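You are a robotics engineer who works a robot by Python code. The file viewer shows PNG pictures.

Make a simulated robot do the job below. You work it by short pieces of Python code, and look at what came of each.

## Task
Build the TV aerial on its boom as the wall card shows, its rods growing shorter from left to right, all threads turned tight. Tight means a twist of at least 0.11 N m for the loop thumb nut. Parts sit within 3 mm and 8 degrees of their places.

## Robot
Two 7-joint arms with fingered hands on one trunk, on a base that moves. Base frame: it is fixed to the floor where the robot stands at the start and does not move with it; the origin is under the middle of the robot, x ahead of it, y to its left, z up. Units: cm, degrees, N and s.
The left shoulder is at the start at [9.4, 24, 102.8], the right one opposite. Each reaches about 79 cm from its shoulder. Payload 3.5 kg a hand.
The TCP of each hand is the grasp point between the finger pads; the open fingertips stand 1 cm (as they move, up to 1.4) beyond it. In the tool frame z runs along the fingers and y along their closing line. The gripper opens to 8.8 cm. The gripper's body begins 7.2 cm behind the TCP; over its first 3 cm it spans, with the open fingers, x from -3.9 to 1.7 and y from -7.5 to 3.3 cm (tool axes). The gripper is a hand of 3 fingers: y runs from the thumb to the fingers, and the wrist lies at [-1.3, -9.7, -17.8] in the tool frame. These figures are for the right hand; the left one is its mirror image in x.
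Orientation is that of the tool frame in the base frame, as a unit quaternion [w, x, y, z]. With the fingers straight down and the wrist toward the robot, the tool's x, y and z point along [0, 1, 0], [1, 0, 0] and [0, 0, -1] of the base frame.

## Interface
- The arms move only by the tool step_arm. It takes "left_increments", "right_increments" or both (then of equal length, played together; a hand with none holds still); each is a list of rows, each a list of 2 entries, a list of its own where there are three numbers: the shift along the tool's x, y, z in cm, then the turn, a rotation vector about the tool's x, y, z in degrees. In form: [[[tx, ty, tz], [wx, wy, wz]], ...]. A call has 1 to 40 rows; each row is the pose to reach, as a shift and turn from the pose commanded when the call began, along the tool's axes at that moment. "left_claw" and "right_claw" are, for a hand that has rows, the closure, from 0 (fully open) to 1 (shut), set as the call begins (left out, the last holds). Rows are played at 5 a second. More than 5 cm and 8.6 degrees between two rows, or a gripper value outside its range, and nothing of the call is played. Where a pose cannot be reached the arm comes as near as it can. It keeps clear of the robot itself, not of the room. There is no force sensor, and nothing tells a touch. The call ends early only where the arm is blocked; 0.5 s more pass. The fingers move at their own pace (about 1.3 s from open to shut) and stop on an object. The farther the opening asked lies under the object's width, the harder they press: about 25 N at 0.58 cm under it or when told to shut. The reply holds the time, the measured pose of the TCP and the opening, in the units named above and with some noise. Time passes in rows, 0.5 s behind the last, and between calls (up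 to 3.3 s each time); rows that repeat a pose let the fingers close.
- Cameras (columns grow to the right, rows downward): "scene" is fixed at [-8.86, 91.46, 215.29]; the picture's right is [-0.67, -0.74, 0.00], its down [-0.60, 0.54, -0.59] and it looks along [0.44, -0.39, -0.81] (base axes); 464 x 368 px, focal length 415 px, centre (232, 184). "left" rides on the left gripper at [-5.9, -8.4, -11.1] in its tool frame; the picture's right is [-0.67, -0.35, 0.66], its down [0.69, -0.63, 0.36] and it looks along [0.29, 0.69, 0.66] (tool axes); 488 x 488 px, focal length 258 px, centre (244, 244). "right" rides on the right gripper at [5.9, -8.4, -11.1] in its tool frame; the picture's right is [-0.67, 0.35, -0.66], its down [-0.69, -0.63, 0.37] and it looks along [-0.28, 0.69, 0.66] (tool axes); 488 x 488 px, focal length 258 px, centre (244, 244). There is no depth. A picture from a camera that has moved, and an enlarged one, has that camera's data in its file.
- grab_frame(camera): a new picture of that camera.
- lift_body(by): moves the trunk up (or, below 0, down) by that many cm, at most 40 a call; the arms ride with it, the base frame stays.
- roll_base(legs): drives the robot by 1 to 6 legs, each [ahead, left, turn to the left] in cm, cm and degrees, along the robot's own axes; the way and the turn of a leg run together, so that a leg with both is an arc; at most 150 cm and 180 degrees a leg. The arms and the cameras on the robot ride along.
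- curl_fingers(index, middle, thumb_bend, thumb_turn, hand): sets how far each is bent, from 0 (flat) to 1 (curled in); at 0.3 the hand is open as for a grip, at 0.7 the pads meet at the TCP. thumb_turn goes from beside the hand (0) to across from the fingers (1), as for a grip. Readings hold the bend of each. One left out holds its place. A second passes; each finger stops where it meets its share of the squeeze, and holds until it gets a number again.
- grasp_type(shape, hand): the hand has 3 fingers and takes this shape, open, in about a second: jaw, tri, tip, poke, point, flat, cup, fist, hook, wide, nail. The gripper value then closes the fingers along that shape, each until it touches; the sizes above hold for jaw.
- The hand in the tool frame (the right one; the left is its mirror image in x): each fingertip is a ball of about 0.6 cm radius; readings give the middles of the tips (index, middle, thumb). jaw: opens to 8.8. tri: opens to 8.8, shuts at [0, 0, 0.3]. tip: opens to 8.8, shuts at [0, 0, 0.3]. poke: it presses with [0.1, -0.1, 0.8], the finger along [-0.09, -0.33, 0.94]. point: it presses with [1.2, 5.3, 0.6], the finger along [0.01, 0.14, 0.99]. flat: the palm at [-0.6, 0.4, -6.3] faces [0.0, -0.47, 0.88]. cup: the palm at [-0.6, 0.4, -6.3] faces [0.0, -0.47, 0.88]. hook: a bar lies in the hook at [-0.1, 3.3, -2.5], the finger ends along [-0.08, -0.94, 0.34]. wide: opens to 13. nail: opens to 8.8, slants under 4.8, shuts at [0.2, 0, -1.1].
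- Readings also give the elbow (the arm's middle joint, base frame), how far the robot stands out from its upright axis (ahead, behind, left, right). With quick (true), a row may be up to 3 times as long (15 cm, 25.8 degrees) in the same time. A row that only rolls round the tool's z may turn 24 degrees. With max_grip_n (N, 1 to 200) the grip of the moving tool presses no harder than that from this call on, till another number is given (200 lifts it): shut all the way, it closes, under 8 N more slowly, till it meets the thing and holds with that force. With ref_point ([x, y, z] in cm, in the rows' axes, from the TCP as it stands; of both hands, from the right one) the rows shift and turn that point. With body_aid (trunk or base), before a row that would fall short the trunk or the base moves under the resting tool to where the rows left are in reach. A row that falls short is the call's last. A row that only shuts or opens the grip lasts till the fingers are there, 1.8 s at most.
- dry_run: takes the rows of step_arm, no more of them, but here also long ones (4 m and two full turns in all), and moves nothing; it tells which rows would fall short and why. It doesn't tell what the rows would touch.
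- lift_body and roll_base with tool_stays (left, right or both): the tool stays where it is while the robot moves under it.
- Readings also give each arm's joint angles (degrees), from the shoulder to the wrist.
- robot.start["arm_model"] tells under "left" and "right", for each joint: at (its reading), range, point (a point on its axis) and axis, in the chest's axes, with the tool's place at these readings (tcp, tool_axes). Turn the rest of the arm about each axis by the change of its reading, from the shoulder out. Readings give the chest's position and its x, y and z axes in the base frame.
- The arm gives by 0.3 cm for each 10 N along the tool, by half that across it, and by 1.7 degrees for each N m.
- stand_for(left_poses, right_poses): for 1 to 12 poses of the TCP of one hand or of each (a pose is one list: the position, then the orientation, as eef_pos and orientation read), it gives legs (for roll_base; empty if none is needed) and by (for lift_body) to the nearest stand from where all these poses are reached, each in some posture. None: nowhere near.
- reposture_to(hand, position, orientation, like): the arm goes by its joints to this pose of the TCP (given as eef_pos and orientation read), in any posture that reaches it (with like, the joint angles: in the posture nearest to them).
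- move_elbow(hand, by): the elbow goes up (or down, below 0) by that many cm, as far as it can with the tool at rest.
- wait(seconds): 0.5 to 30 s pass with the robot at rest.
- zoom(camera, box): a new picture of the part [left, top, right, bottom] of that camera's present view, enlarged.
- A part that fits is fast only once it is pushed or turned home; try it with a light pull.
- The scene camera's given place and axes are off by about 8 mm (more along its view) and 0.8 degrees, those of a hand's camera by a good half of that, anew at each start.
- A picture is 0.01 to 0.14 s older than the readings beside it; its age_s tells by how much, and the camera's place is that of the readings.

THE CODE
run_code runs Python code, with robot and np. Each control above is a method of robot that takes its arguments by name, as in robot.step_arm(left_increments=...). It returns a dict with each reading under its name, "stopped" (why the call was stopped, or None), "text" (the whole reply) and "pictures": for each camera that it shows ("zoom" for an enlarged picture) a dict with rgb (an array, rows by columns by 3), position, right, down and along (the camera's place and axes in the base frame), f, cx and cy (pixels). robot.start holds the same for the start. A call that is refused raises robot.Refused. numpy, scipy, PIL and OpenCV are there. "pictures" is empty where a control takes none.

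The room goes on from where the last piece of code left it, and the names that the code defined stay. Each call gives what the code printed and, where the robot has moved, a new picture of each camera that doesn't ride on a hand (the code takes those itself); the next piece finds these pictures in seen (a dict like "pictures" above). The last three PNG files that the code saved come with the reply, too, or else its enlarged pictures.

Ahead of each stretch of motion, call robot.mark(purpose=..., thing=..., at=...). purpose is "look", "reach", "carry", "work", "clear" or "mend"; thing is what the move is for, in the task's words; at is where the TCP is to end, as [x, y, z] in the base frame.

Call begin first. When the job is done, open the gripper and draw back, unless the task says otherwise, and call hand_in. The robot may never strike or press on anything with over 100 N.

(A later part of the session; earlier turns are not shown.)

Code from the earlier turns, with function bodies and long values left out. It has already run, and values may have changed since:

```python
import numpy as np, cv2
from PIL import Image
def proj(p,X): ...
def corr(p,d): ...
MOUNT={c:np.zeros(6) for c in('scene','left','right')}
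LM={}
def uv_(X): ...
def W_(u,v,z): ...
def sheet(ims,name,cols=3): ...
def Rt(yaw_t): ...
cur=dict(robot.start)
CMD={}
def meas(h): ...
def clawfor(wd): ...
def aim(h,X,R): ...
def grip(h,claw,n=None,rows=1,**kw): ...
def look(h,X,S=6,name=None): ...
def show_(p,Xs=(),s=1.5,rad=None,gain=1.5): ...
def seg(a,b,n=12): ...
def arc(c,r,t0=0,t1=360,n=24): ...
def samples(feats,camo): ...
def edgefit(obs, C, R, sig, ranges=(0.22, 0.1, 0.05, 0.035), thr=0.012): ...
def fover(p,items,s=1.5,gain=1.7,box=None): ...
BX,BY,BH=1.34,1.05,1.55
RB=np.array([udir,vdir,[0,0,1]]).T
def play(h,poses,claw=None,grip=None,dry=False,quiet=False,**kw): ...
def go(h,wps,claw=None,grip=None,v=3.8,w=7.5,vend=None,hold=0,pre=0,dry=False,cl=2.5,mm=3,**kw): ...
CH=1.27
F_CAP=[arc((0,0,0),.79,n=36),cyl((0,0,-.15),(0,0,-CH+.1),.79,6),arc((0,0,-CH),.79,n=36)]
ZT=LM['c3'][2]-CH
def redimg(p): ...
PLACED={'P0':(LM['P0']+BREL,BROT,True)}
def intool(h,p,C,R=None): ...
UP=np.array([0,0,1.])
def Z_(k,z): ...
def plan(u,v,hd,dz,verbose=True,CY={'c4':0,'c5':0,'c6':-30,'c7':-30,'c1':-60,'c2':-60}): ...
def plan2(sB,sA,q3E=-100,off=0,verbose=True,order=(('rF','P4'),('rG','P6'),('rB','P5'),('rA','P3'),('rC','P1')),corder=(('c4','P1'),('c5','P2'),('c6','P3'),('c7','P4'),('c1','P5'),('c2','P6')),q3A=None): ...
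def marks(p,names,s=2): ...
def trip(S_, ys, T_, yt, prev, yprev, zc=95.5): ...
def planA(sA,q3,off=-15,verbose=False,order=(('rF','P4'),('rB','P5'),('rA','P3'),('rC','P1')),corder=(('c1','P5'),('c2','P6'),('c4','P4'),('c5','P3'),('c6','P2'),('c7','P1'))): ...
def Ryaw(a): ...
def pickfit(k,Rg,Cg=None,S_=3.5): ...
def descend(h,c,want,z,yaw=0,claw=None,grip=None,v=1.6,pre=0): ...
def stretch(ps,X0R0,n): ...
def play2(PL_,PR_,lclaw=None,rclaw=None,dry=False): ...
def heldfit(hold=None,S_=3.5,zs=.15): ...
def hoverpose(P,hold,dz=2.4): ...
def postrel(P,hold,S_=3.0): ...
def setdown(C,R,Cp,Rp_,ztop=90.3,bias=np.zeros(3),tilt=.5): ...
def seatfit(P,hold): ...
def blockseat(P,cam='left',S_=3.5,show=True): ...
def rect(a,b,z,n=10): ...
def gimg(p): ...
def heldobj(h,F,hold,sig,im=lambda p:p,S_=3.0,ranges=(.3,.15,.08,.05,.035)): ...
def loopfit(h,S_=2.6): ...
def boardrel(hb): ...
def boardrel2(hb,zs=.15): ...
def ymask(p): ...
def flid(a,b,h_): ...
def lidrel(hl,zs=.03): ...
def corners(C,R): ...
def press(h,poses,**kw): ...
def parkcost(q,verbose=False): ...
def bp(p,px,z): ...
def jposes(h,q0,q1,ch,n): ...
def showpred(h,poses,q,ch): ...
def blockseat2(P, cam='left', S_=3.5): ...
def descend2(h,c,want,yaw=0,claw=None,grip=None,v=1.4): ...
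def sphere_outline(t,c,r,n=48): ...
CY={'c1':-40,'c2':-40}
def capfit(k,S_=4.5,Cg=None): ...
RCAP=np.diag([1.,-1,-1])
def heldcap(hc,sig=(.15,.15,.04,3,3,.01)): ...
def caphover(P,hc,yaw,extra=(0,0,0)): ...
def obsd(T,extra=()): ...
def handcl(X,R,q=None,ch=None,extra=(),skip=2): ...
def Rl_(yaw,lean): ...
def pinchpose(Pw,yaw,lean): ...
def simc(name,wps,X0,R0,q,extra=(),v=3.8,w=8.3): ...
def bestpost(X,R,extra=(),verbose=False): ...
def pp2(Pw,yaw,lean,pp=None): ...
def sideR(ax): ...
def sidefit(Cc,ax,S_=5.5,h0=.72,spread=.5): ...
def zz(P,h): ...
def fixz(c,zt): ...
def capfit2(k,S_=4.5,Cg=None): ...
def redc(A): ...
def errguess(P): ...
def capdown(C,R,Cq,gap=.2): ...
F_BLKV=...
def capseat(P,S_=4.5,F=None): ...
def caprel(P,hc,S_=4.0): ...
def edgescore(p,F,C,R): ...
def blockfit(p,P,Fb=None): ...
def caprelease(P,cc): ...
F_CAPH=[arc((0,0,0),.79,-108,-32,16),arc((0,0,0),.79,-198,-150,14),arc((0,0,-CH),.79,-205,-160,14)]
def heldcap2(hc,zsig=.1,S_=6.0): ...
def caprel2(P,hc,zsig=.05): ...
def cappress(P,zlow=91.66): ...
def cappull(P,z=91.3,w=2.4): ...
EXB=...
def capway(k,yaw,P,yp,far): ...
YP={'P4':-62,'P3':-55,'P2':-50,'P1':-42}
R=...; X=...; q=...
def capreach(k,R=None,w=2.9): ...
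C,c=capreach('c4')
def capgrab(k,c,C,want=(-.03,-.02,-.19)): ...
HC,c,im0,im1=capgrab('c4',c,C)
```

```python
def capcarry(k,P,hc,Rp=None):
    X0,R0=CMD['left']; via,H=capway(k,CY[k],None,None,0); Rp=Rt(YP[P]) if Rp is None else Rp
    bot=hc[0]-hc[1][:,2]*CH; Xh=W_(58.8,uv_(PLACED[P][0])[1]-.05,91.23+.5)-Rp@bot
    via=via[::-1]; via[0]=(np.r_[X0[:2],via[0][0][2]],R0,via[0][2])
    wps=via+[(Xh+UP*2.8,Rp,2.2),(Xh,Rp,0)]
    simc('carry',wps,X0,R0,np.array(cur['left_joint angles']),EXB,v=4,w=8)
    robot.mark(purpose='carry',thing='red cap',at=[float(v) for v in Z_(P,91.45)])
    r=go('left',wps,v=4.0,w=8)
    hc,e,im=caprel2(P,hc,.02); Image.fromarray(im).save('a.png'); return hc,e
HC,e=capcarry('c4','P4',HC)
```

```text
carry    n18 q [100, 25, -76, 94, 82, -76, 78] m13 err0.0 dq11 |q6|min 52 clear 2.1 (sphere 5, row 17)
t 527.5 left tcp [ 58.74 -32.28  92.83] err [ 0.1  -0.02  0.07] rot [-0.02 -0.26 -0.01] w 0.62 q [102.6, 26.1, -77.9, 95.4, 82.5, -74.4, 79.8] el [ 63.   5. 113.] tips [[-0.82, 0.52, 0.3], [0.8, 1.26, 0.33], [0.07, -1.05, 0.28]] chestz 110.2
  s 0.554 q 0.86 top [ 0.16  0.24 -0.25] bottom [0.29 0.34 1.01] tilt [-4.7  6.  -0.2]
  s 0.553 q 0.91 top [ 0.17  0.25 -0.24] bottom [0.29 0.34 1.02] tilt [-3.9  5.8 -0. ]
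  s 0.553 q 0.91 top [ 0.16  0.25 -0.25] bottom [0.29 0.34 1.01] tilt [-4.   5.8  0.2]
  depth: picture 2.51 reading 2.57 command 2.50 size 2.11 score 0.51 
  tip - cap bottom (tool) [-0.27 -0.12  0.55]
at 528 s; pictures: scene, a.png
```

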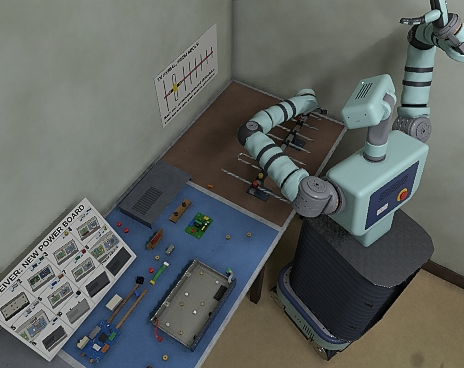

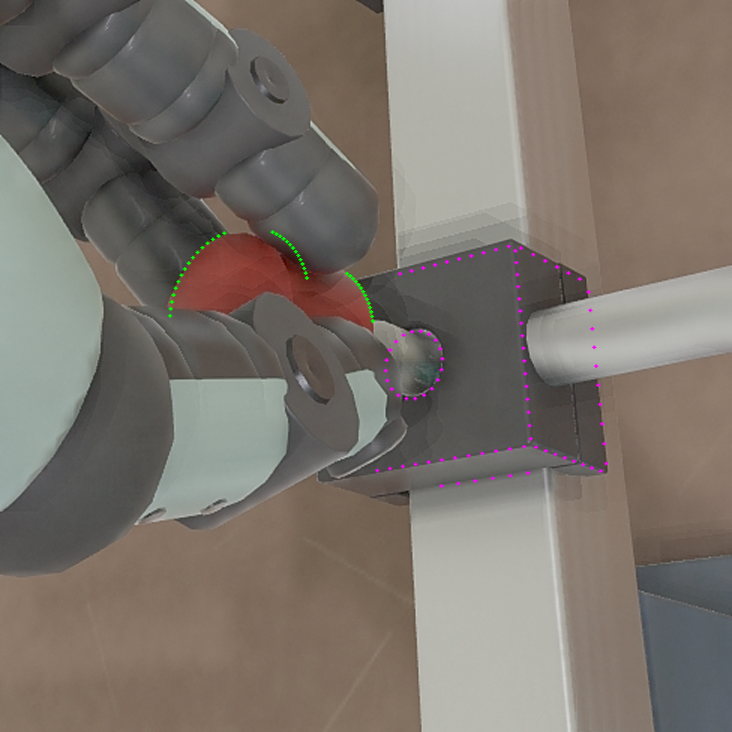

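```python
F_CAPH=[arc((0,0,0),.79,-100,-32,16),arc((0,0,0),.79,-200,-172,8),arc((0,0,-CH),.79,-205,-165,14)]
hc,p,C,R=heldcap2((np.array([.27,.2,-.24]),RCAP),.02)
sheet([fover(p,[(F_CAPH,C,R),(F_CAP,C,R)][::-1],s=1.8),show_(p,s=1.8,gain=1.9)],'a.png',2)
```

```text
s 0.553 q 1.00 top [ 0.28  0.29 -0.24] bottom [0.26 0.31 1.03] tilt [-1. -1. -0.]
  s 0.553 q 1.00 top [ 0.28  0.29 -0.24] bottom [0.26 0.31 1.03] tilt [-1.  -0.9 -0. ]
  s 0.553 q 1.00 top [ 0.28  0.28 -0.25] bottom [0.26 0.31 1.02] tilt [-1.3 -1.   0. ]
at 528 s; pictures: a.png
```

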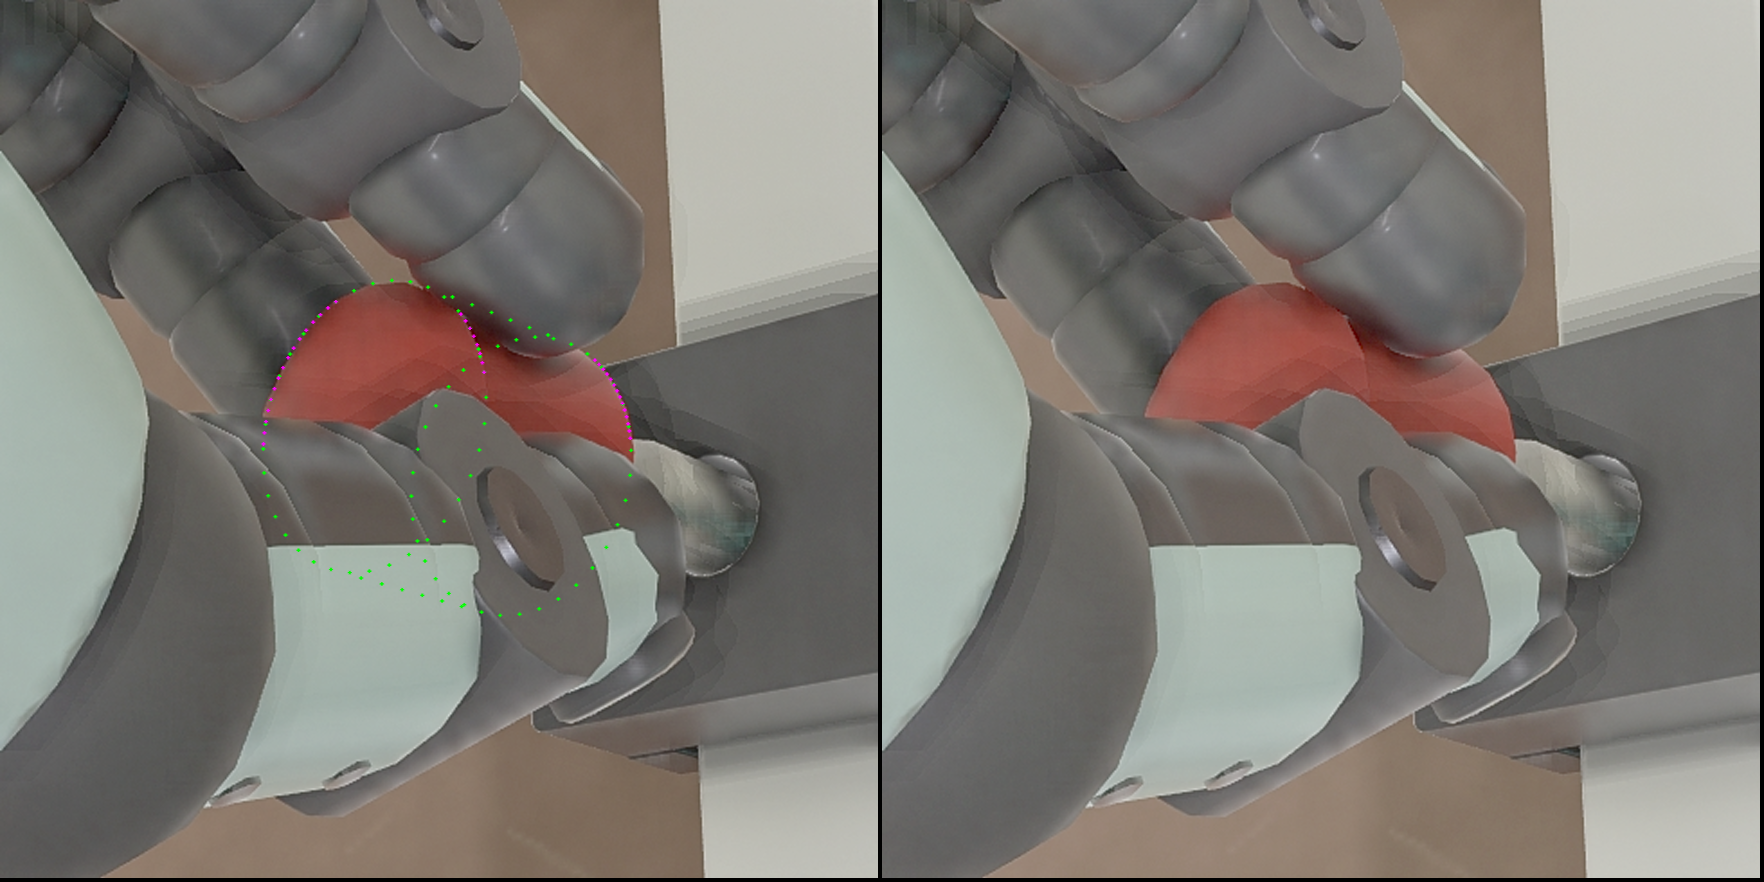

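```python
print('free depth'); heldcap2(hc,.5)
psz=look('scene',Z_('P4',91.8),6)
pr=corr(robot.grab_frame(camera='right')['pictures']['right'],MOUNT['right']); print(proj(pr,Z_('P4',91.8)[None]),(Z_('P4',91.8)-pr['position'])@pr['along'])
q=proj(psz,Z_('P4',91.8)[None])[0]; im=show_(psz,s=4,gain=1.7); x0,y0=(q*4).astype(int)
Image.fromarray(im[max(0,y0-400):y0+400,max(0,x0-450):x0+450]).save('a.png')
```

```text
free depth
  s 0.552 q 1.00 top [ 0.22  0.19 -0.37] bottom [0.21 0.19 0.9 ] tilt [-0.1 -0.7  0. ]
  s 0.552 q 1.00 top [ 0.22  0.19 -0.38] bottom [0.21 0.18 0.89] tilt [ 0.1 -0.7 -0. ]
  s 0.552 q 1.00 top [ 0.22  0.19 -0.37] bottom [0.21 0.18 0.89] tilt [ 0.4 -0.7 -0. ]
[[1447.67 5276.17]] 3.9852597403144983
at 528 s; pictures: a.png
```

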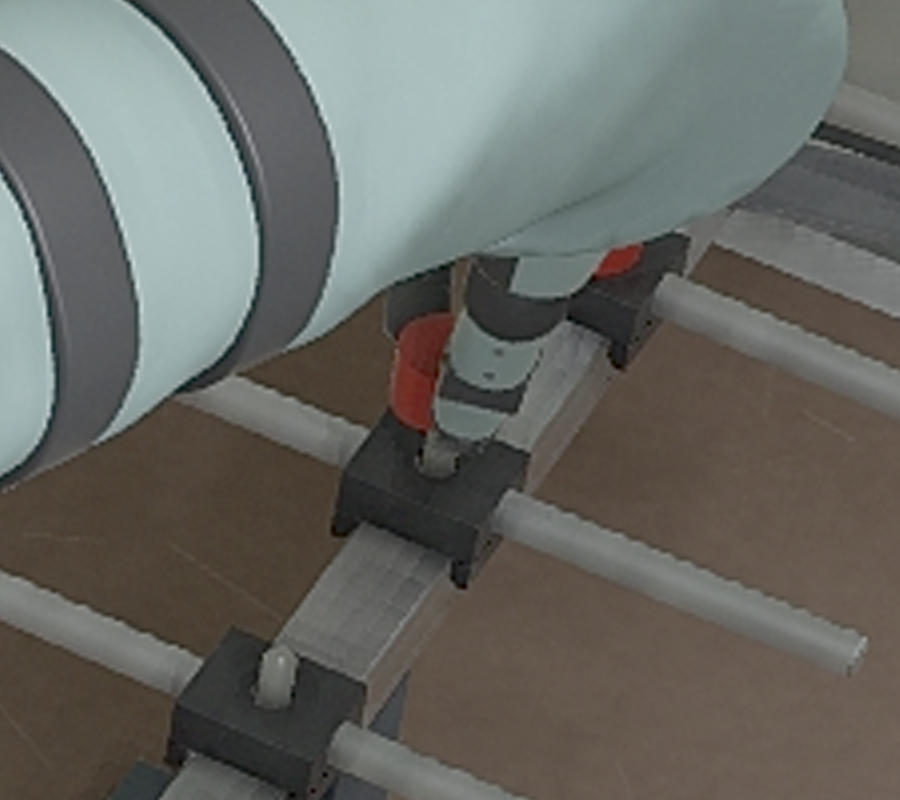

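```python
def scenecheck(P,hc,b,show=True):
    # b: block top centre in the tool frame; slide the cap along the hand camera's ray and score it in the scene picture
    ps_=look('scene',Z_(P,91.8),6); Fb=rect(BX,BY,0,14)+[seg((-BX,BY,0),(-BX,BY,-1.5),8),seg((BX,BY,0),(BX,BY,-1.5),8),seg((-.8,BY,-1.03),(.8,BY,-1.03),8)]
    res=[]
    for du,dv in((0,0),(.25,0),(-.25,0),(0,.25),(0,-.25)):
        Cb,Rb,x,q_=edgefit([(ps_,Fb)],PLACED[P][0]+W_(du,dv,0),RB,[.3,.3,.003,.2,.2,1.5],ranges=(.25,.15,.1,.08)); res.append((edgescore(ps_,Fb,Cb,Rb),Cb,Rb))
    s,Cb,Rb=max(res,key=lambda a:a[0]); Rm=meas('left')[1]; pr_=redimg(ps_); out=[]
    a=np.asarray(ps_['rgb']).astype(np.float32); red=(a[...,0]/(a[...,1]+a[...,2]+8))>.85
    q0=proj(ps_,(Cb+UP*2)[None])[0]; ys,xs=np.nonzero(red); k=np.hypot(xs-q0[0],ys-q0[1])<26; xs,ys=xs[k],ys[k]
    for z in np.arange(-.6,-.05,.1):
        c=fixz(hc[0],z); C=Cb+Rm@(c-b); Pp=samples(F_CAP,(ps_['position']-C)@RB)[0]@RB.T+C; uv=proj(ps_,Pp)
        print('   z %.2f model left %.1f top %.1f bottom %.1f'%(z,uv[:,0].min(),uv[:,1].min(),uv[:,1].max()))
    print('   seen left',xs.min(),'top',ys.min(),'bottom',ys.max()+1)
    C=Cb+Rm@(hc[0]-b); im=fover(ps_,[(F_CAP,C,RB),(Fb,Cb,Rb)],s=6); x0,y0=(q0*6).astype(int); return im[max(0,y0-300):y0+400,max(0,x0-350):x0+350]
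p2=look('left',LM['P4']-UP*.2,4.0); q_,Cb,Rb=blockfit(p2,'P4',F_BLKV+[arc((0,0,0),.365,n=20)]); b=fixz(intool('left',p2,Cb),2.53); print(b)
Image.fromarray(scenecheck('P4',hc,b)).save('a.png')
```

```text
[0.02 0.22 2.53]
   z -0.60 model left 219.6 top 162.0 bottom 191.3
   z -0.50 model left 218.6 top 162.2 bottom 191.4
   z -0.40 model left 217.6 top 162.5 bottom 191.6
   z -0.30 model left 216.6 top 162.7 bottom 191.8
   z -0.20 model left 215.6 top 162.9 bottom 192.0
   z -0.10 model left 214.6 top 163.1 bottom 192.2
   seen left 216 top 161 bottom 192
at 528 s; pictures: a.png
```

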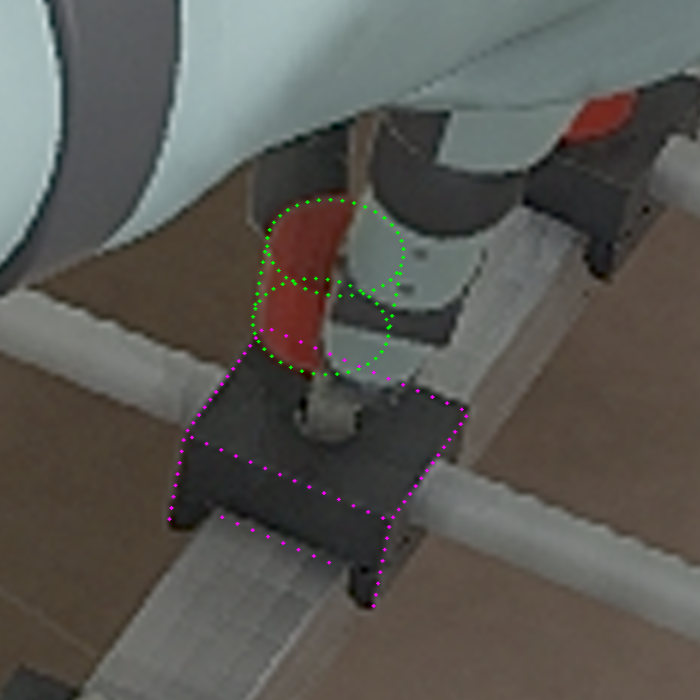

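```python
HC=(fixz(hc[0],-.27),hc[1])
X0,R0=CMD['left']; r=play('left',[(X0+R0@np.array([-.21,-.06,0])-UP*.28,R0)])
HC,e,im=caprel2('P4',HC,.02)
Image.fromarray(im).save('a.png')
```

```text
t 528.2 left tcp [ 58.47 -32.17  92.5 ] err [0.04 0.13 0.02] rot [ 0.04 -0.11 -0.01] w 0.62 q [102.4, 25.8, -78.1, 95.5, 82.0, -74.4, 80.3] el [ 63.   5. 113.] tips [[-0.82, 0.52, 0.3], [0.8, 1.26, 0.33], [0.07, -1.05, 0.28]] chestz 110.2
  s 0.554 q 0.97 top [ 0.27  0.26 -0.27] bottom [0.25 0.28 1.  ] tilt [-0.7 -1.  -0. ]
  s 0.554 q 0.97 top [ 0.27  0.27 -0.27] bottom [0.25 0.28 1.  ] tilt [-0.6 -0.9  0. ]
  s 0.554 q 1.00 top [ 0.27  0.26 -0.27] bottom [0.25 0.29 1.  ] tilt [-1.2 -1.  -0.1]
  depth: picture 2.07 reading 2.24 command 2.22 size 1.85 score 0.51 
  tip - cap bottom (tool) [-0.02 -0.03  0.21]
at 528 s; pictures: scene, a.png
```

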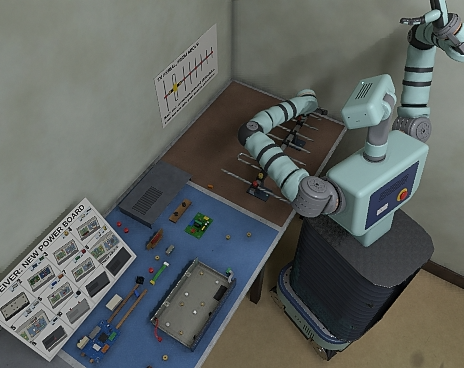

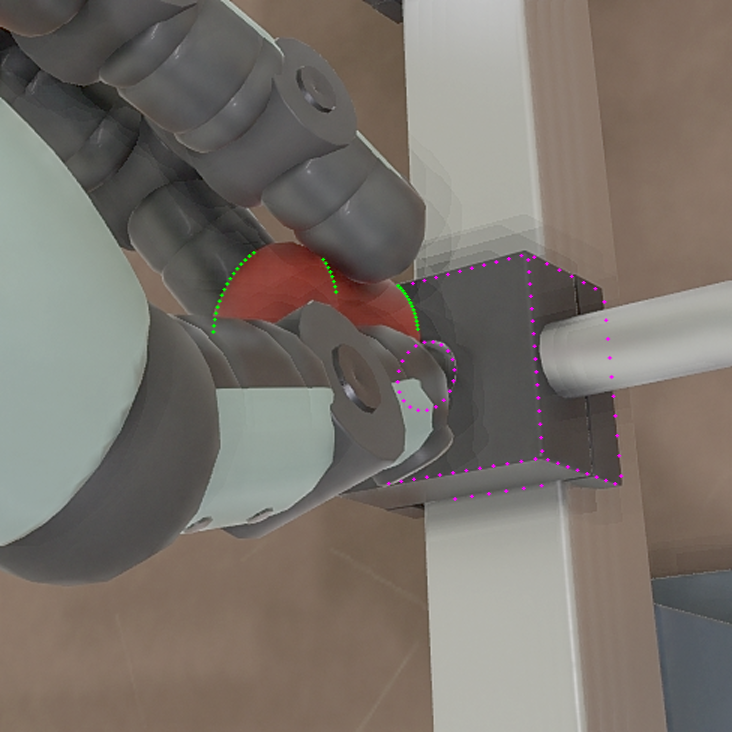

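```python
def capinsert(P,hc,e):
    X0,R0=CMD['left']; d=R0@np.array([e[0],e[1],0])*.7; dz=e[2]+.97-.25; c0=cur['chest axes'][2][0]; e0=meas('left')[0][2]-X0[2]
    r=play('left',[(X0+d-UP*.08,R0),(X0+d-UP*dz*.55,R0),(X0+d-UP*dz,R0)]); lag=meas('left')[0][2]-CMD['left'][0][2]-e0; load=c0-cur['chest axes'][2][0]
    print('   lag %.2f load %.4f'%(lag,load))
    if lag>.22 or load>.0009: return None,caprel2(P,hc,.1)[2]
    r=caprelease(P,np.array([hc[0][0],hc[0][1],hc[0][2]+.1]))
    gap,Cc,p,im=capseat(P); return gap,im
gap,im=capinsert('P4',HC,e)
Image.fromarray(im).save('a.png')
```

```text
t 529.0 left tcp [ 58.42 -32.24  91.62] err [0.01 0.05 0.07] rot [ 0.04 -0.11 -0.01] w 0.62 q [101.5, 25.4, -78.6, 95.4, 80.7, -73.9, 80.5] el [ 63.   4. 112.] tips [[-0.82, 0.52, 0.3], [0.8, 1.26, 0.33], [0.07, -1.05, 0.28]] chestz 110.2
   lag 0.05 load -0.0001
t 531.1 left tcp [ 58.78 -32.46  93.03] err [-0.01 -0.02  0.01] rot [ 0.04 -0.11 -0.01] w 2.3 q [102.8, 25.8, -77.7, 94.6, 82.9, -74.4, 79.2] el [ 63.   4. 113.] tips [[-0.73, 1.81, 0.3], [0.82, 1.82, 0.29], [0.0, -1.92, 0.28]] chestz 110.2
P4 block [ 59.03 -32.28  90.26] q 0.49 cap off [0.   0.01] gap 0.12 q 0.49 cap in tool [ 0.04 -0.06  1.34]
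at 531 s; pictures: scene, a.png
```

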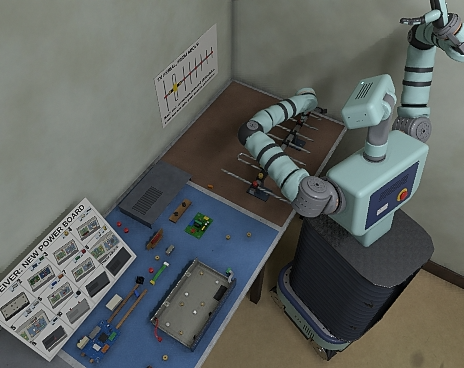

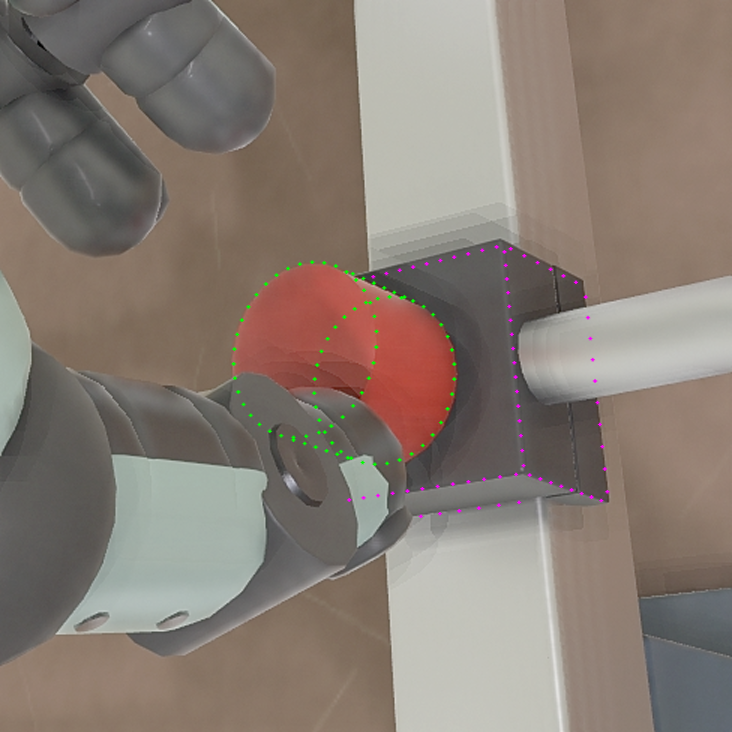

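```python
def capfinish(P,g0):
    gap,Cc,p,im0=cappress(P)
    if gap>g0-.05: Image.fromarray(im0).save('a.png'); return False
    g2,Cc,p,im=cappull(P); sheet([im0,im],'a.png',2); return g2<gap+.07
ok=capfinish('P4',gap); print(ok)
```

```text
t 534.0 left tcp [ 58.78 -32.42  92.99] err [-0.01  0.03  0.02] rot [ 0.04 -0.11 -0.01] w 0.0 q [102.7, 25.9, -77.6, 94.7, 82.8, -74.5, 79.3] el [ 63.   5. 113.] tips [[-0.67, 0.12, 0.25], [0.63, 0.06, 0.32], [0.05, -0.35, 0.22]] chestz 110.2
   chest [0.197, -0.0166, 0.9803] []
P4 block [ 59.01 -32.25  90.26] q 0.49 cap off [0.   0.01] gap 0.09 q 0.68 cap in tool [ 0.02 -0.05  1.32]
False
at 534 s; pictures: scene, a.png
```

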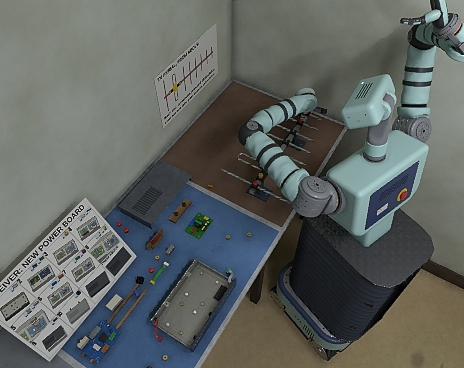

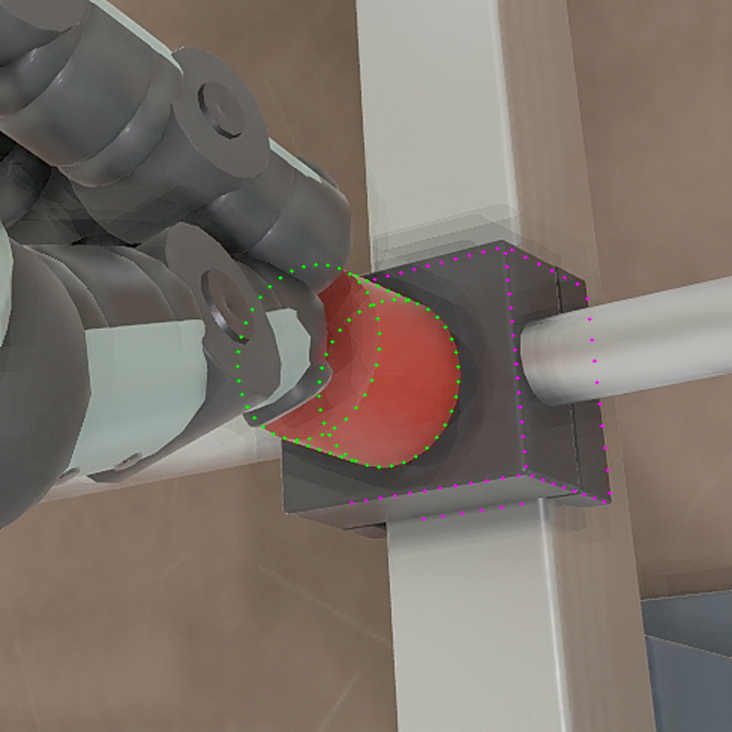

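```python
def cappress(P,zlow=91.3,shut=True):
    X0,R0=CMD['left']; dz=X0[2]-zlow
    r=press('left',[(X0,R0)]*shut+[(X0-UP*dz*s,R0) for s in(.35,.7,.92,1,1,1)]+[(X0-UP*dz*.5,R0),(X0-UP*.03,R0)],claw=1.0,grip=10)
    return capseat(P)
gap,Cc,p,im=cappress('P4',shut=False)
Image.fromarray(im).save('a.png')
```

```text
t 536.1 left tcp [ 58.86 -32.37  92.96] err [0.07 0.08 0.02] rot [ 0.04 -0.11 -0.01] w 0.0 q [102.6, 25.9, -77.5, 94.8, 82.8, -74.6, 79.3] el [ 63.   4. 113.] tips [[-0.67, 0.12, 0.25], [0.77, 0.03, 0.17], [0.0, -0.36, 0.05]] chestz 110.19
   chest [0.197, -0.0165, 0.9803] []
P4 block [ 58.91 -32.38  90.26] q 0.48 cap off [-0.  0.] gap -0.03 q 0.64 cap in tool [ 0.   -0.01  1.49]
at 536 s; pictures: scene, a.png
```

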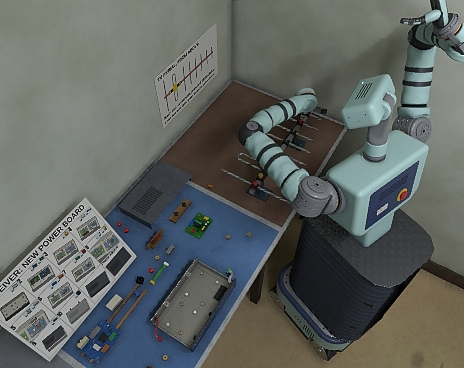

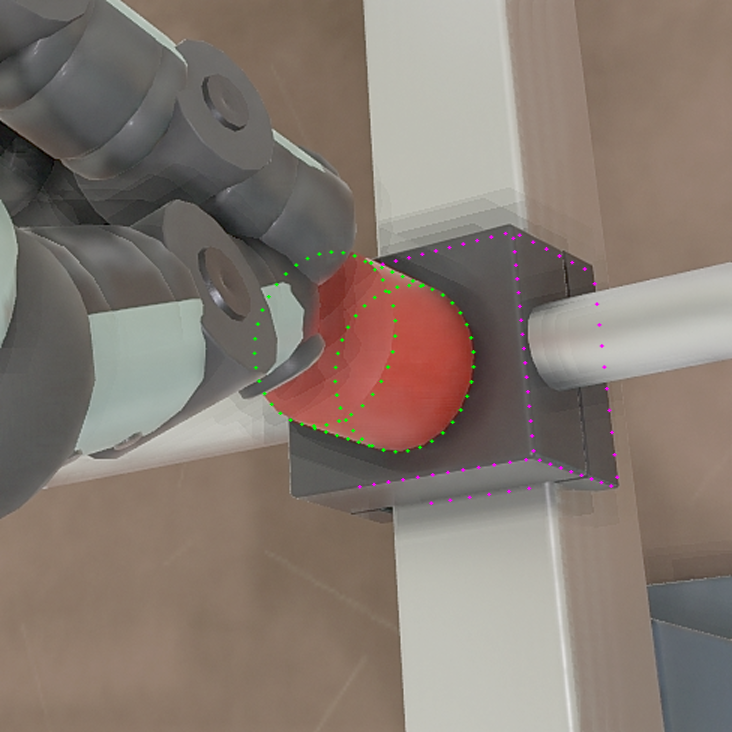

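```python
g2,Cc,p,im=cappull('P4')
Image.fromarray(im).save('a.png')
```

```text
t 538.0 left tcp [ 58.83 -32.44  91.41] err [0.04 0.   0.11] rot [ 0.04 -0.11 -0.01] w 2.33 q [100.9, 25.3, -78.4, 94.7, 80.3, -73.7, 79.7] el [ 63.   5. 112.] tips [[-0.64, 1.82, 0.24], [0.79, 1.75, 0.25], [-0.11, -1.81, 0.19]] chestz 110.2
t 539.5 left tcp [ 58.82 -32.4   91.61] err [ 0.03  0.04 -0.09] rot [ 0.04 -0.11 -0.01] w 0.94 q [101.2, 25.4, -78.2, 94.7, 80.7, -73.8, 79.6] el [ 63.   5. 112.] tips [[-0.69, 0.89, 0.29], [0.73, 1.0, 0.41], [-0.14, -1.24, 0.33]] chestz 110.2
   hand rose 0.20 [0.1975, -0.0168, 0.9802]
P4 block [ 58.83 -32.39  90.26] q 0.48 cap off [0.01 0.01] gap -0.02 q 0.46 cap in tool [-0.06 -0.04  0.01]
at 539 s; pictures: scene, a.png
```

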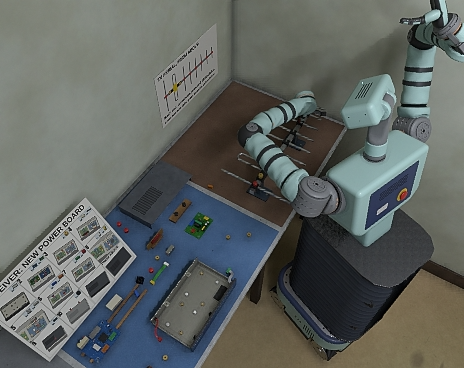

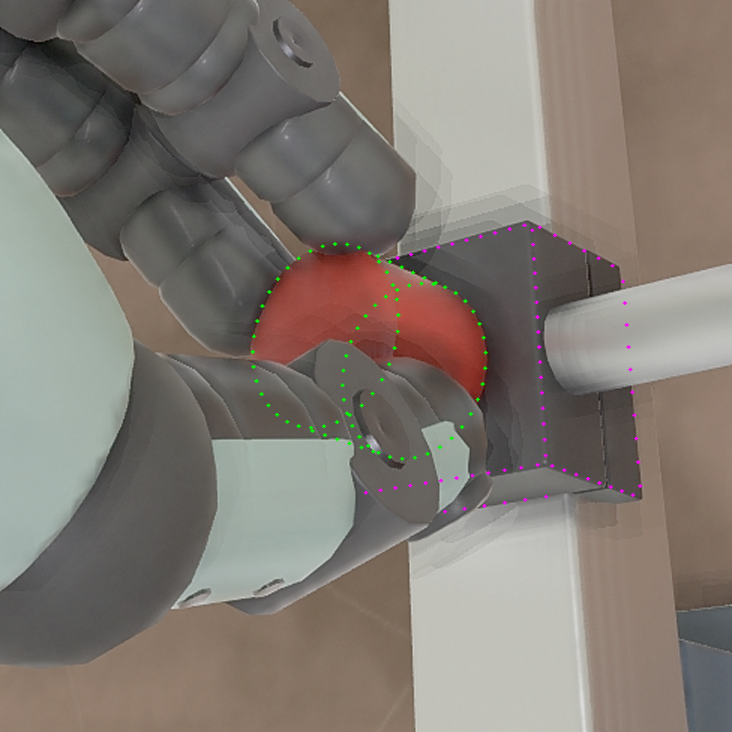

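```python
PLACED['P4']=PLACED['P4'][:2]+(True,)
def capway(k,yaw,P,yp,far):
    H=Z_(k,85.3 if k=='c5' else 84.7)
    out={'c5':[(W_(72,-4,96),Rt(-38),8),(W_(78,22,93),Rt(12),8),(W_(76.5,45,90.5),Rt(yaw-6),4),(H+UP*2.5,Rt(yaw),1.5)],
         'c6':[(W_(73,-2,96),Rt(-32),8),(W_(87,30,92.5),Rt(yaw-5),6),(H+UP*5.5,Rt(yaw),3)],
         'c7':[(W_(73,-2,96),Rt(-32),8),(W_(89,30,92.5),Rt(yaw-5),6),(H+UP*5.5,Rt(yaw),3)]}[k]
    return out,H
C,c=capreach('c5',w=2.7)
```

```text
reach    n24 q [68, 118, -101, 95, 76, -43, 101] m16 err0.0 dq7 |q6|min 43 clear 3.4 (sphere 5, row 0)
t 546.5 left tcp [74.42 52.02 85.34] err [-0.05 -0.   -0.01] rot [ 0.33 -0.12  0.1 ] w 2.7 q [66.0, 118.7, -99.5, 95.6, 75.1, -43.2, 102.1] el [ 44.  43. 121.] tips [[-0.76, 1.94, 0.34], [0.74, 1.99, 0.27], [-0.02, -2.07, 0.3]] chestz 110.69
c5 [74.74 51.78 81.55] q 0.75 in tool [-0.39  0.15  3.7 ]
   depth: picture 3.70 reading 3.79 command 3.75 size 3.87 -> in tool [-0.38  0.17  3.75]
at 547 s; pictures: scene, a.png
```

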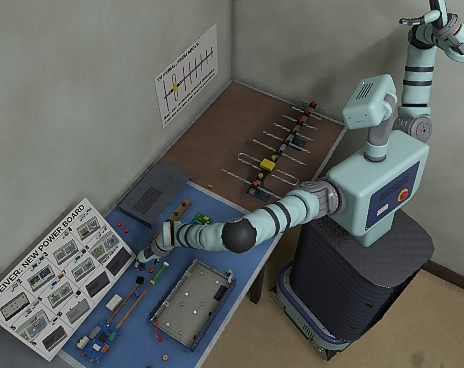

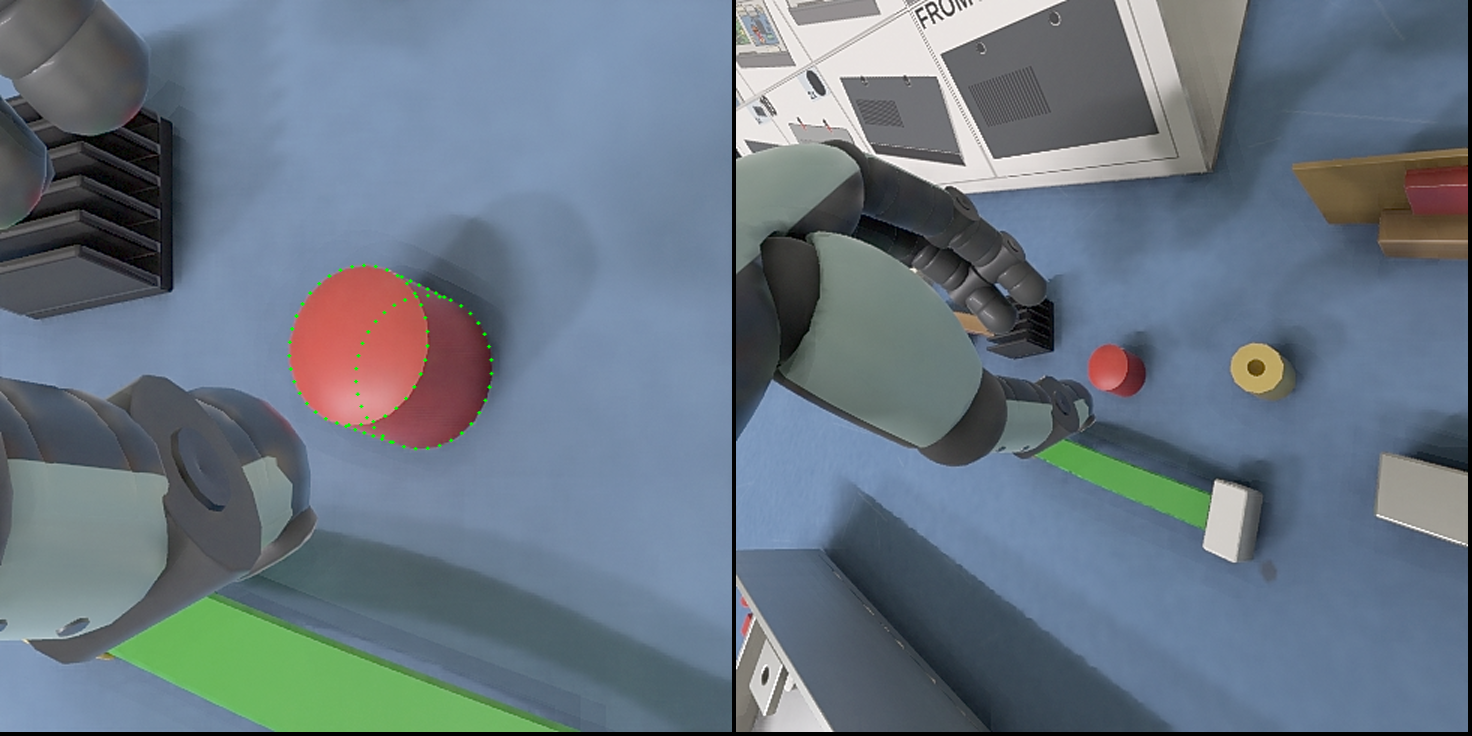

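```python
p=look('left',Z_('c5',81.55)-UP*.5,4.5); pl=look('left',LM['c5'],1.3)
Rg=CMD['left'][1]
def rel_(P): return ((P-C)@Rg).round(2)
hs=[bp(p,np.array(a)/1.5,ZT) for a in[(172,120),(172,292)]]; print('heat sink base',[uv_(a).round(1) for a in hs],[rel_(a) for a in hs])
for z in(81.8,82.3,82.8): print('  fin top corner if z',z,uv_(bp(p,np.array((80,247))/1.5,z)).round(1))
for z in(80.8,81.5,82.0):
    cb=[bp(pl,np.array(a)/1.5,z) for a in[(1075-736,441),(1140-736,466),(1208-736,492)]]; print('cable edge z',z,[uv_(a).round(1) for a in cb],[rel_(a) for a in cb])
print('nut',rel_(bp(pl,np.array((1257-736,368))/1.5,81.7)))
```

```text
heat sink base [array([77. , 56. , 80.3]), array([75. , 55.3, 80.3])] [array([0.97, 4.7 , 1.29]), array([2.08, 2.82, 1.29])]
  fin top corner if z 81.8 [75.1 55.5 81.8]
  fin top corner if z 82.3 [75.  55.  82.3]
  fin top corner if z 82.8 [75.  54.6 82.8]
cable edge z 80.8 [array([72. , 52.8, 80.8]), array([72. , 50.2, 80.8]), array([72. , 48. , 80.8])] [array([ 2.76, -0.95,  0.76]), array([ 1.08, -2.96,  0.74]), array([-0.35, -4.65,  0.73])]
cable edge z 81.5 [array([72.1, 52.3, 81.5]), array([72.1, 49.8, 81.5]), array([72.1, 47.7, 81.5])] [array([ 2.4 , -1.29,  0.06]), array([ 0.79, -3.21,  0.04]), array([-0.57, -4.83,  0.03])]
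cable edge z 82.0 [array([72.1, 52. , 82. ]), array([72.1, 49.6, 82. ]), array([72.1, 47.5, 82. ])] [array([ 2.14, -1.53, -0.45]), array([ 0.59, -3.39, -0.46]), array([-0.72, -4.95, -0.47])]
nut [-3.77 -3.11 -0.18]
at 547 s; pictures: 1836_zoom.png, 1838_zoom.png
```

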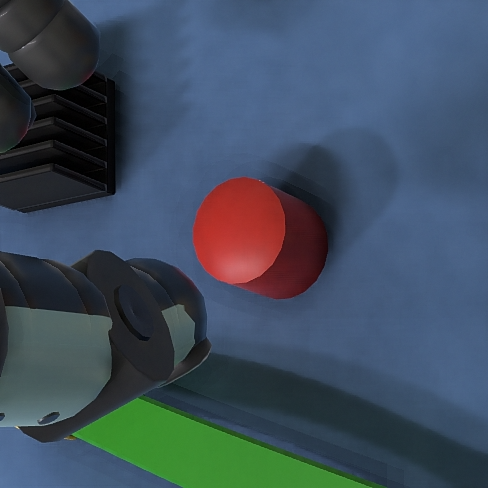

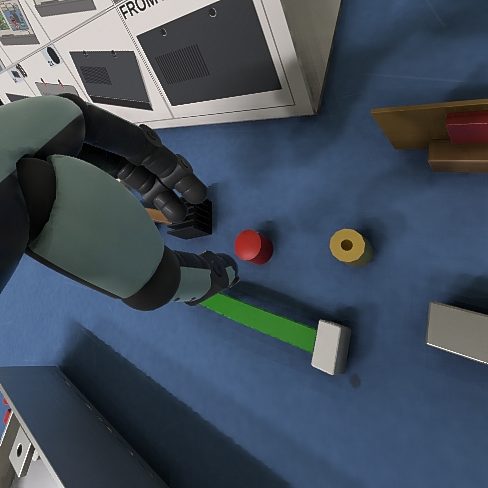

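```python
def capgrab(k,c,C,want=(-.13,-.02,-.19),w=None,n=3.5):
    r=descend2('left',c,want,0,v=1.3,claw=None if w is None else clawfor(w))
    C,c,p,im=capfit2(k,5.5,C)
    if not(-.3<c[0]<.08) or abs(c[1])>.25 or not -.38<c[2]<-.08: return None,c,im,im
    r=grip('left',1.0,n)
    print('free depth:'); heldcap2((c,RCAP),.5); print('anchored:')
    hc,p,C,R=heldcap2((c,RCAP),.02); return hc,c,im,fover(p,[(F_CAPH,C,R)])
HC,c,im0,im1=capgrab('c5',c,C,w=2.45)
sheet([im0,im1],'a.png',2)
```

```text
t 547.9 left tcp [74.84 52.09 81.28] err [ 0.06  0.05 -0.13] rot [ 0.33 -0.12  0.1 ] w 2.48 q [62.9, 113.0, -102.0, 92.1, 68.6, -38.5, 108.6] el [ 47.  43. 119.] tips [[-0.71, 1.75, 0.31], [0.74, 1.85, 0.32], [-0.02, -1.93, 0.33]] chestz 110.69
c5 [74.85 51.96 81.55] q 0.57 in tool [-0.08 -0.16 -0.26]
   depth: picture -0.26 reading -0.27 command -0.19 size -0.18 -> in tool [-0.07 -0.14 -0.24]
t 549.0 left tcp [74.84 52.09 81.32] err [ 0.06  0.05 -0.09] rot [ 0.33 -0.12  0.1 ] w 1.04 q [62.9, 113.0, -101.9, 92.1, 68.6, -38.5, 108.6] el [ 47.  43. 119.] tips [[-0.64, 1.09, 0.24], [0.69, 1.07, 0.3], [0.01, -1.31, 0.16]] chestz 110.69
free depth:
  s 0.589 q 1.00 top [-0.08 -0.09 -0.28] bottom [-0.05 -0.1   0.99] tilt [ 0.5  1.4 -0. ]
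  s 0.588 q 1.00 top [-0.09 -0.09 -0.29] bottom [-0.06 -0.11  0.98] tilt [0.9 1.4 0. ]
  s 0.588 q 1.00 top [-0.09 -0.08 -0.29] bottom [-0.06 -0.11  0.98] tilt [ 1.4  1.5 -0.1]
anchored:
  s 0.589 q 1.00 top [-0.07 -0.04 -0.24] bottom [-0.04 -0.07  1.03] tilt [1.1 1.4 0. ]
  s 0.589 q 1.00 top [-0.07 -0.06 -0.25] bottom [-0.04 -0.07  1.02] tilt [ 0.3  1.3 -0. ]
  s 0.589 q 1.00 top [-0.07 -0.04 -0.24] bottom [-0.04 -0.07  1.03] tilt [ 1.2  1.4 -0. ]
at 549 s; pictures: scene, a.png
```

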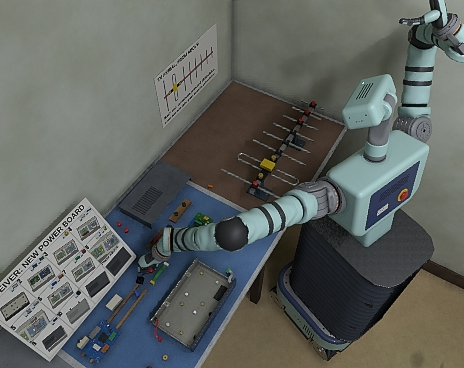

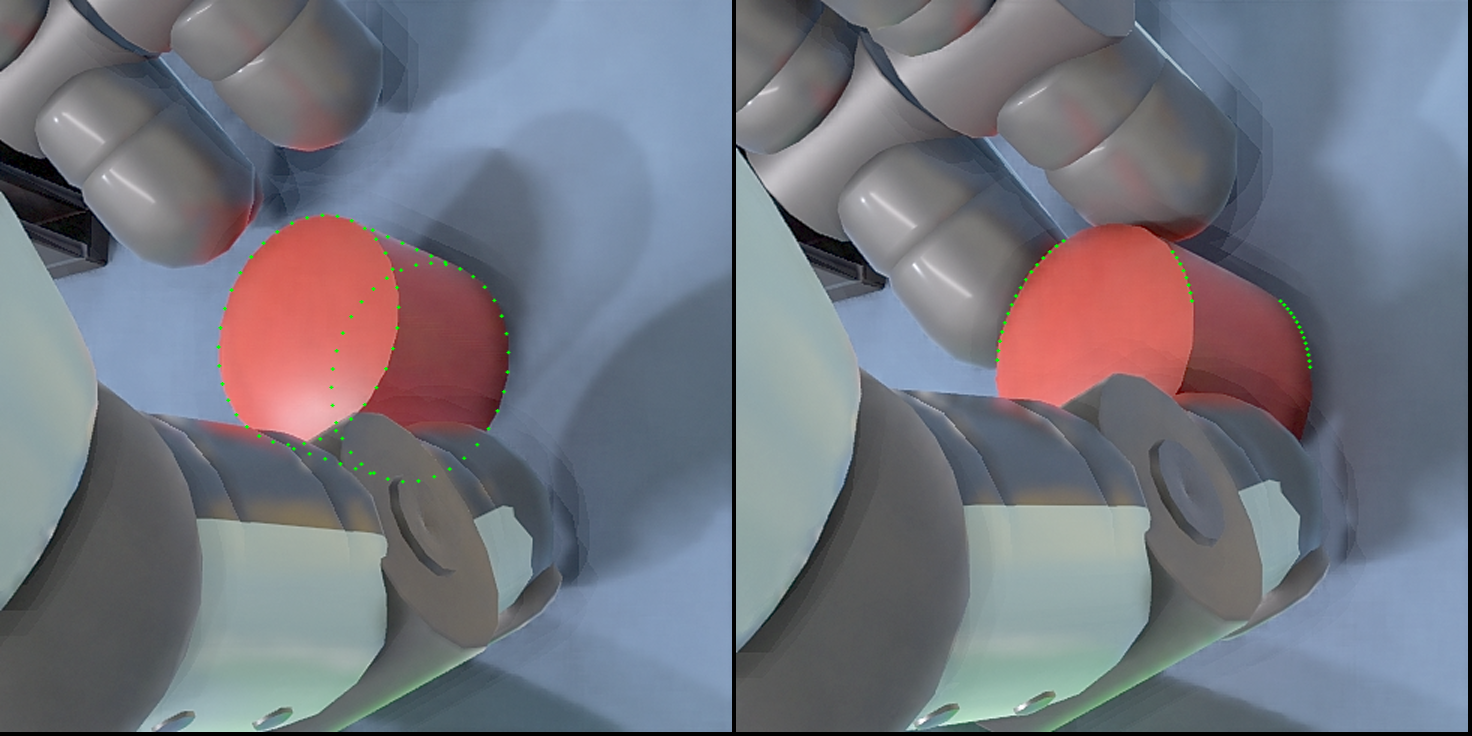

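```python
g_=robot.grab_frame(camera='left'); print(g_.get('left_fingertips'),g_.get('left_gripper_width'),g_.get('time_s'))
hc,p,C,R=heldcap2(HC,.02); HC=hc
assert g_.get('left_gripper_width',1.0)<1.12
HC,e=capcarry('c5','P3',HC)
```

```text
None None None
  s 0.589 q 1.00 top [-0.07 -0.04 -0.24] bottom [-0.03 -0.07  1.03] tilt [ 1.4  1.4 -0.1]
  s 0.589 q 1.00 top [-0.07 -0.04 -0.24] bottom [-0.04 -0.06  1.03] tilt [1.  1.4 0. ]
  s 0.589 q 1.00 top [-0.07 -0.04 -0.24] bottom [-0.04 -0.07  1.03] tilt [1.4 1.4 0.1]
carry    n25 q [99, 35, -78, 110, 80, -81, 93] m17 err0.0 dq7 |q6|min 41 clear 2.2 (sphere 5, row 0)
t 555.0 left tcp [ 58.98 -25.76  92.79] err [ 0.12 -0.05  0.03] rot [ 0.    0.26 -0.14] w 0.83 q [101.0, 35.8, -79.3, 110.4, 80.5, -80.8, 94.3] el [ 64.  10. 114.] tips [[-0.83, 1.12, 0.33], [0.88, 1.1, 0.4], [-0.1, -1.21, 0.26]] chestz 110.53
  s 0.539 q 1.00 top [-0.09  0.05 -0.23] bottom [-0.17  0.01  1.04] tilt [ 1.7 -3.6 -0.1]
  s 0.538 q 1.00 top [-0.09  0.05 -0.23] bottom [-0.17  0.02  1.04] tilt [ 1.6 -3.6 -0.2]
  s 0.537 q 1.00 top [-0.09  0.04 -0.24] bottom [-0.17  0.01  1.03] tilt [ 1.3 -3.6  0.1]
  depth: picture 2.43 reading 2.53 command 2.50 size 2.14 score 0.54 
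  tip - cap bottom (tool) [ 0.04 -0.04  0.48]
at 555 s; pictures: scene, a.png
```

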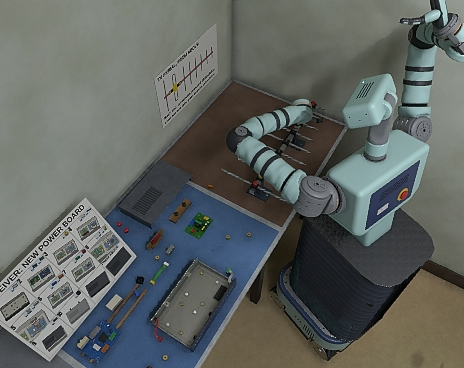

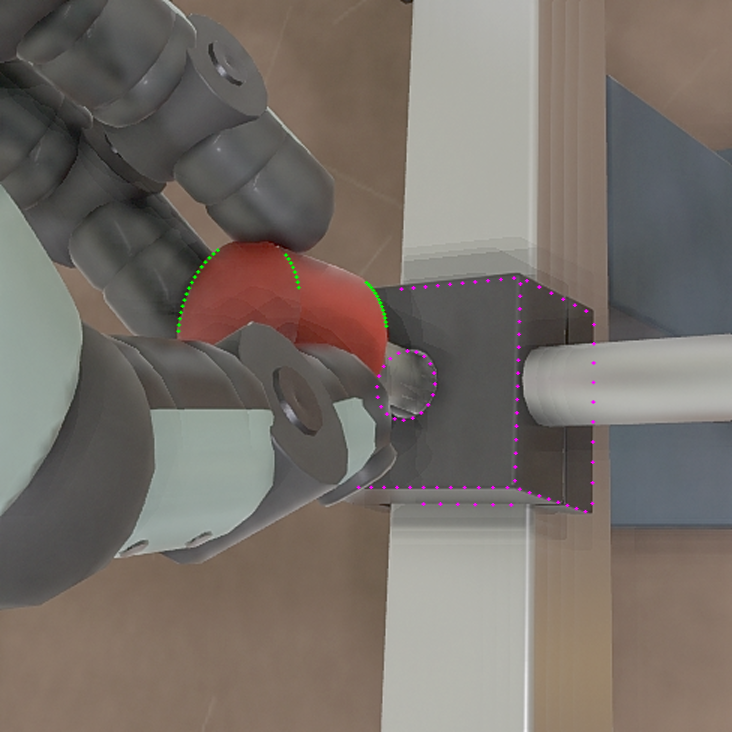

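```python
gap,im=capinsert('P3',HC,e*[0.5,1,1])
Image.fromarray(im).save('a.png')
```

```text
t 556.0 left tcp [ 58.83 -25.72  91.61] err [-0.03 -0.05  0.05] rot [ 0.    0.26 -0.14] w 0.83 q [99.6, 35.2, -80.1, 110.4, 78.4, -80.4, 94.7] el [ 64.  10. 113.] tips [[-0.83, 1.12, 0.33], [0.88, 1.1, 0.4], [-0.1, -1.21, 0.26]] chestz 110.53
   lag 0.02 load 0.0001
t 557.8 left tcp [ 58.78 -25.85  93.01] err [-0.07 -0.04  0.02] rot [ 0.11  0.31 -0.14] w 2.35 q [101.3, 35.8, -79.2, 110.5, 80.8, -81.1, 94.5] el [ 64.  10. 114.] tips [[-0.72, 1.81, 0.33], [0.72, 1.75, 0.36], [-0.06, -1.89, 0.26]] chestz 110.53
P3 block [ 58.81 -25.66  90.26] q 0.52 cap off [-0.01 -0.01] gap 0.16 q 0.61 cap in tool [-0.09 -0.01  1.22]
at 558 s; pictures: scene, a.png
```

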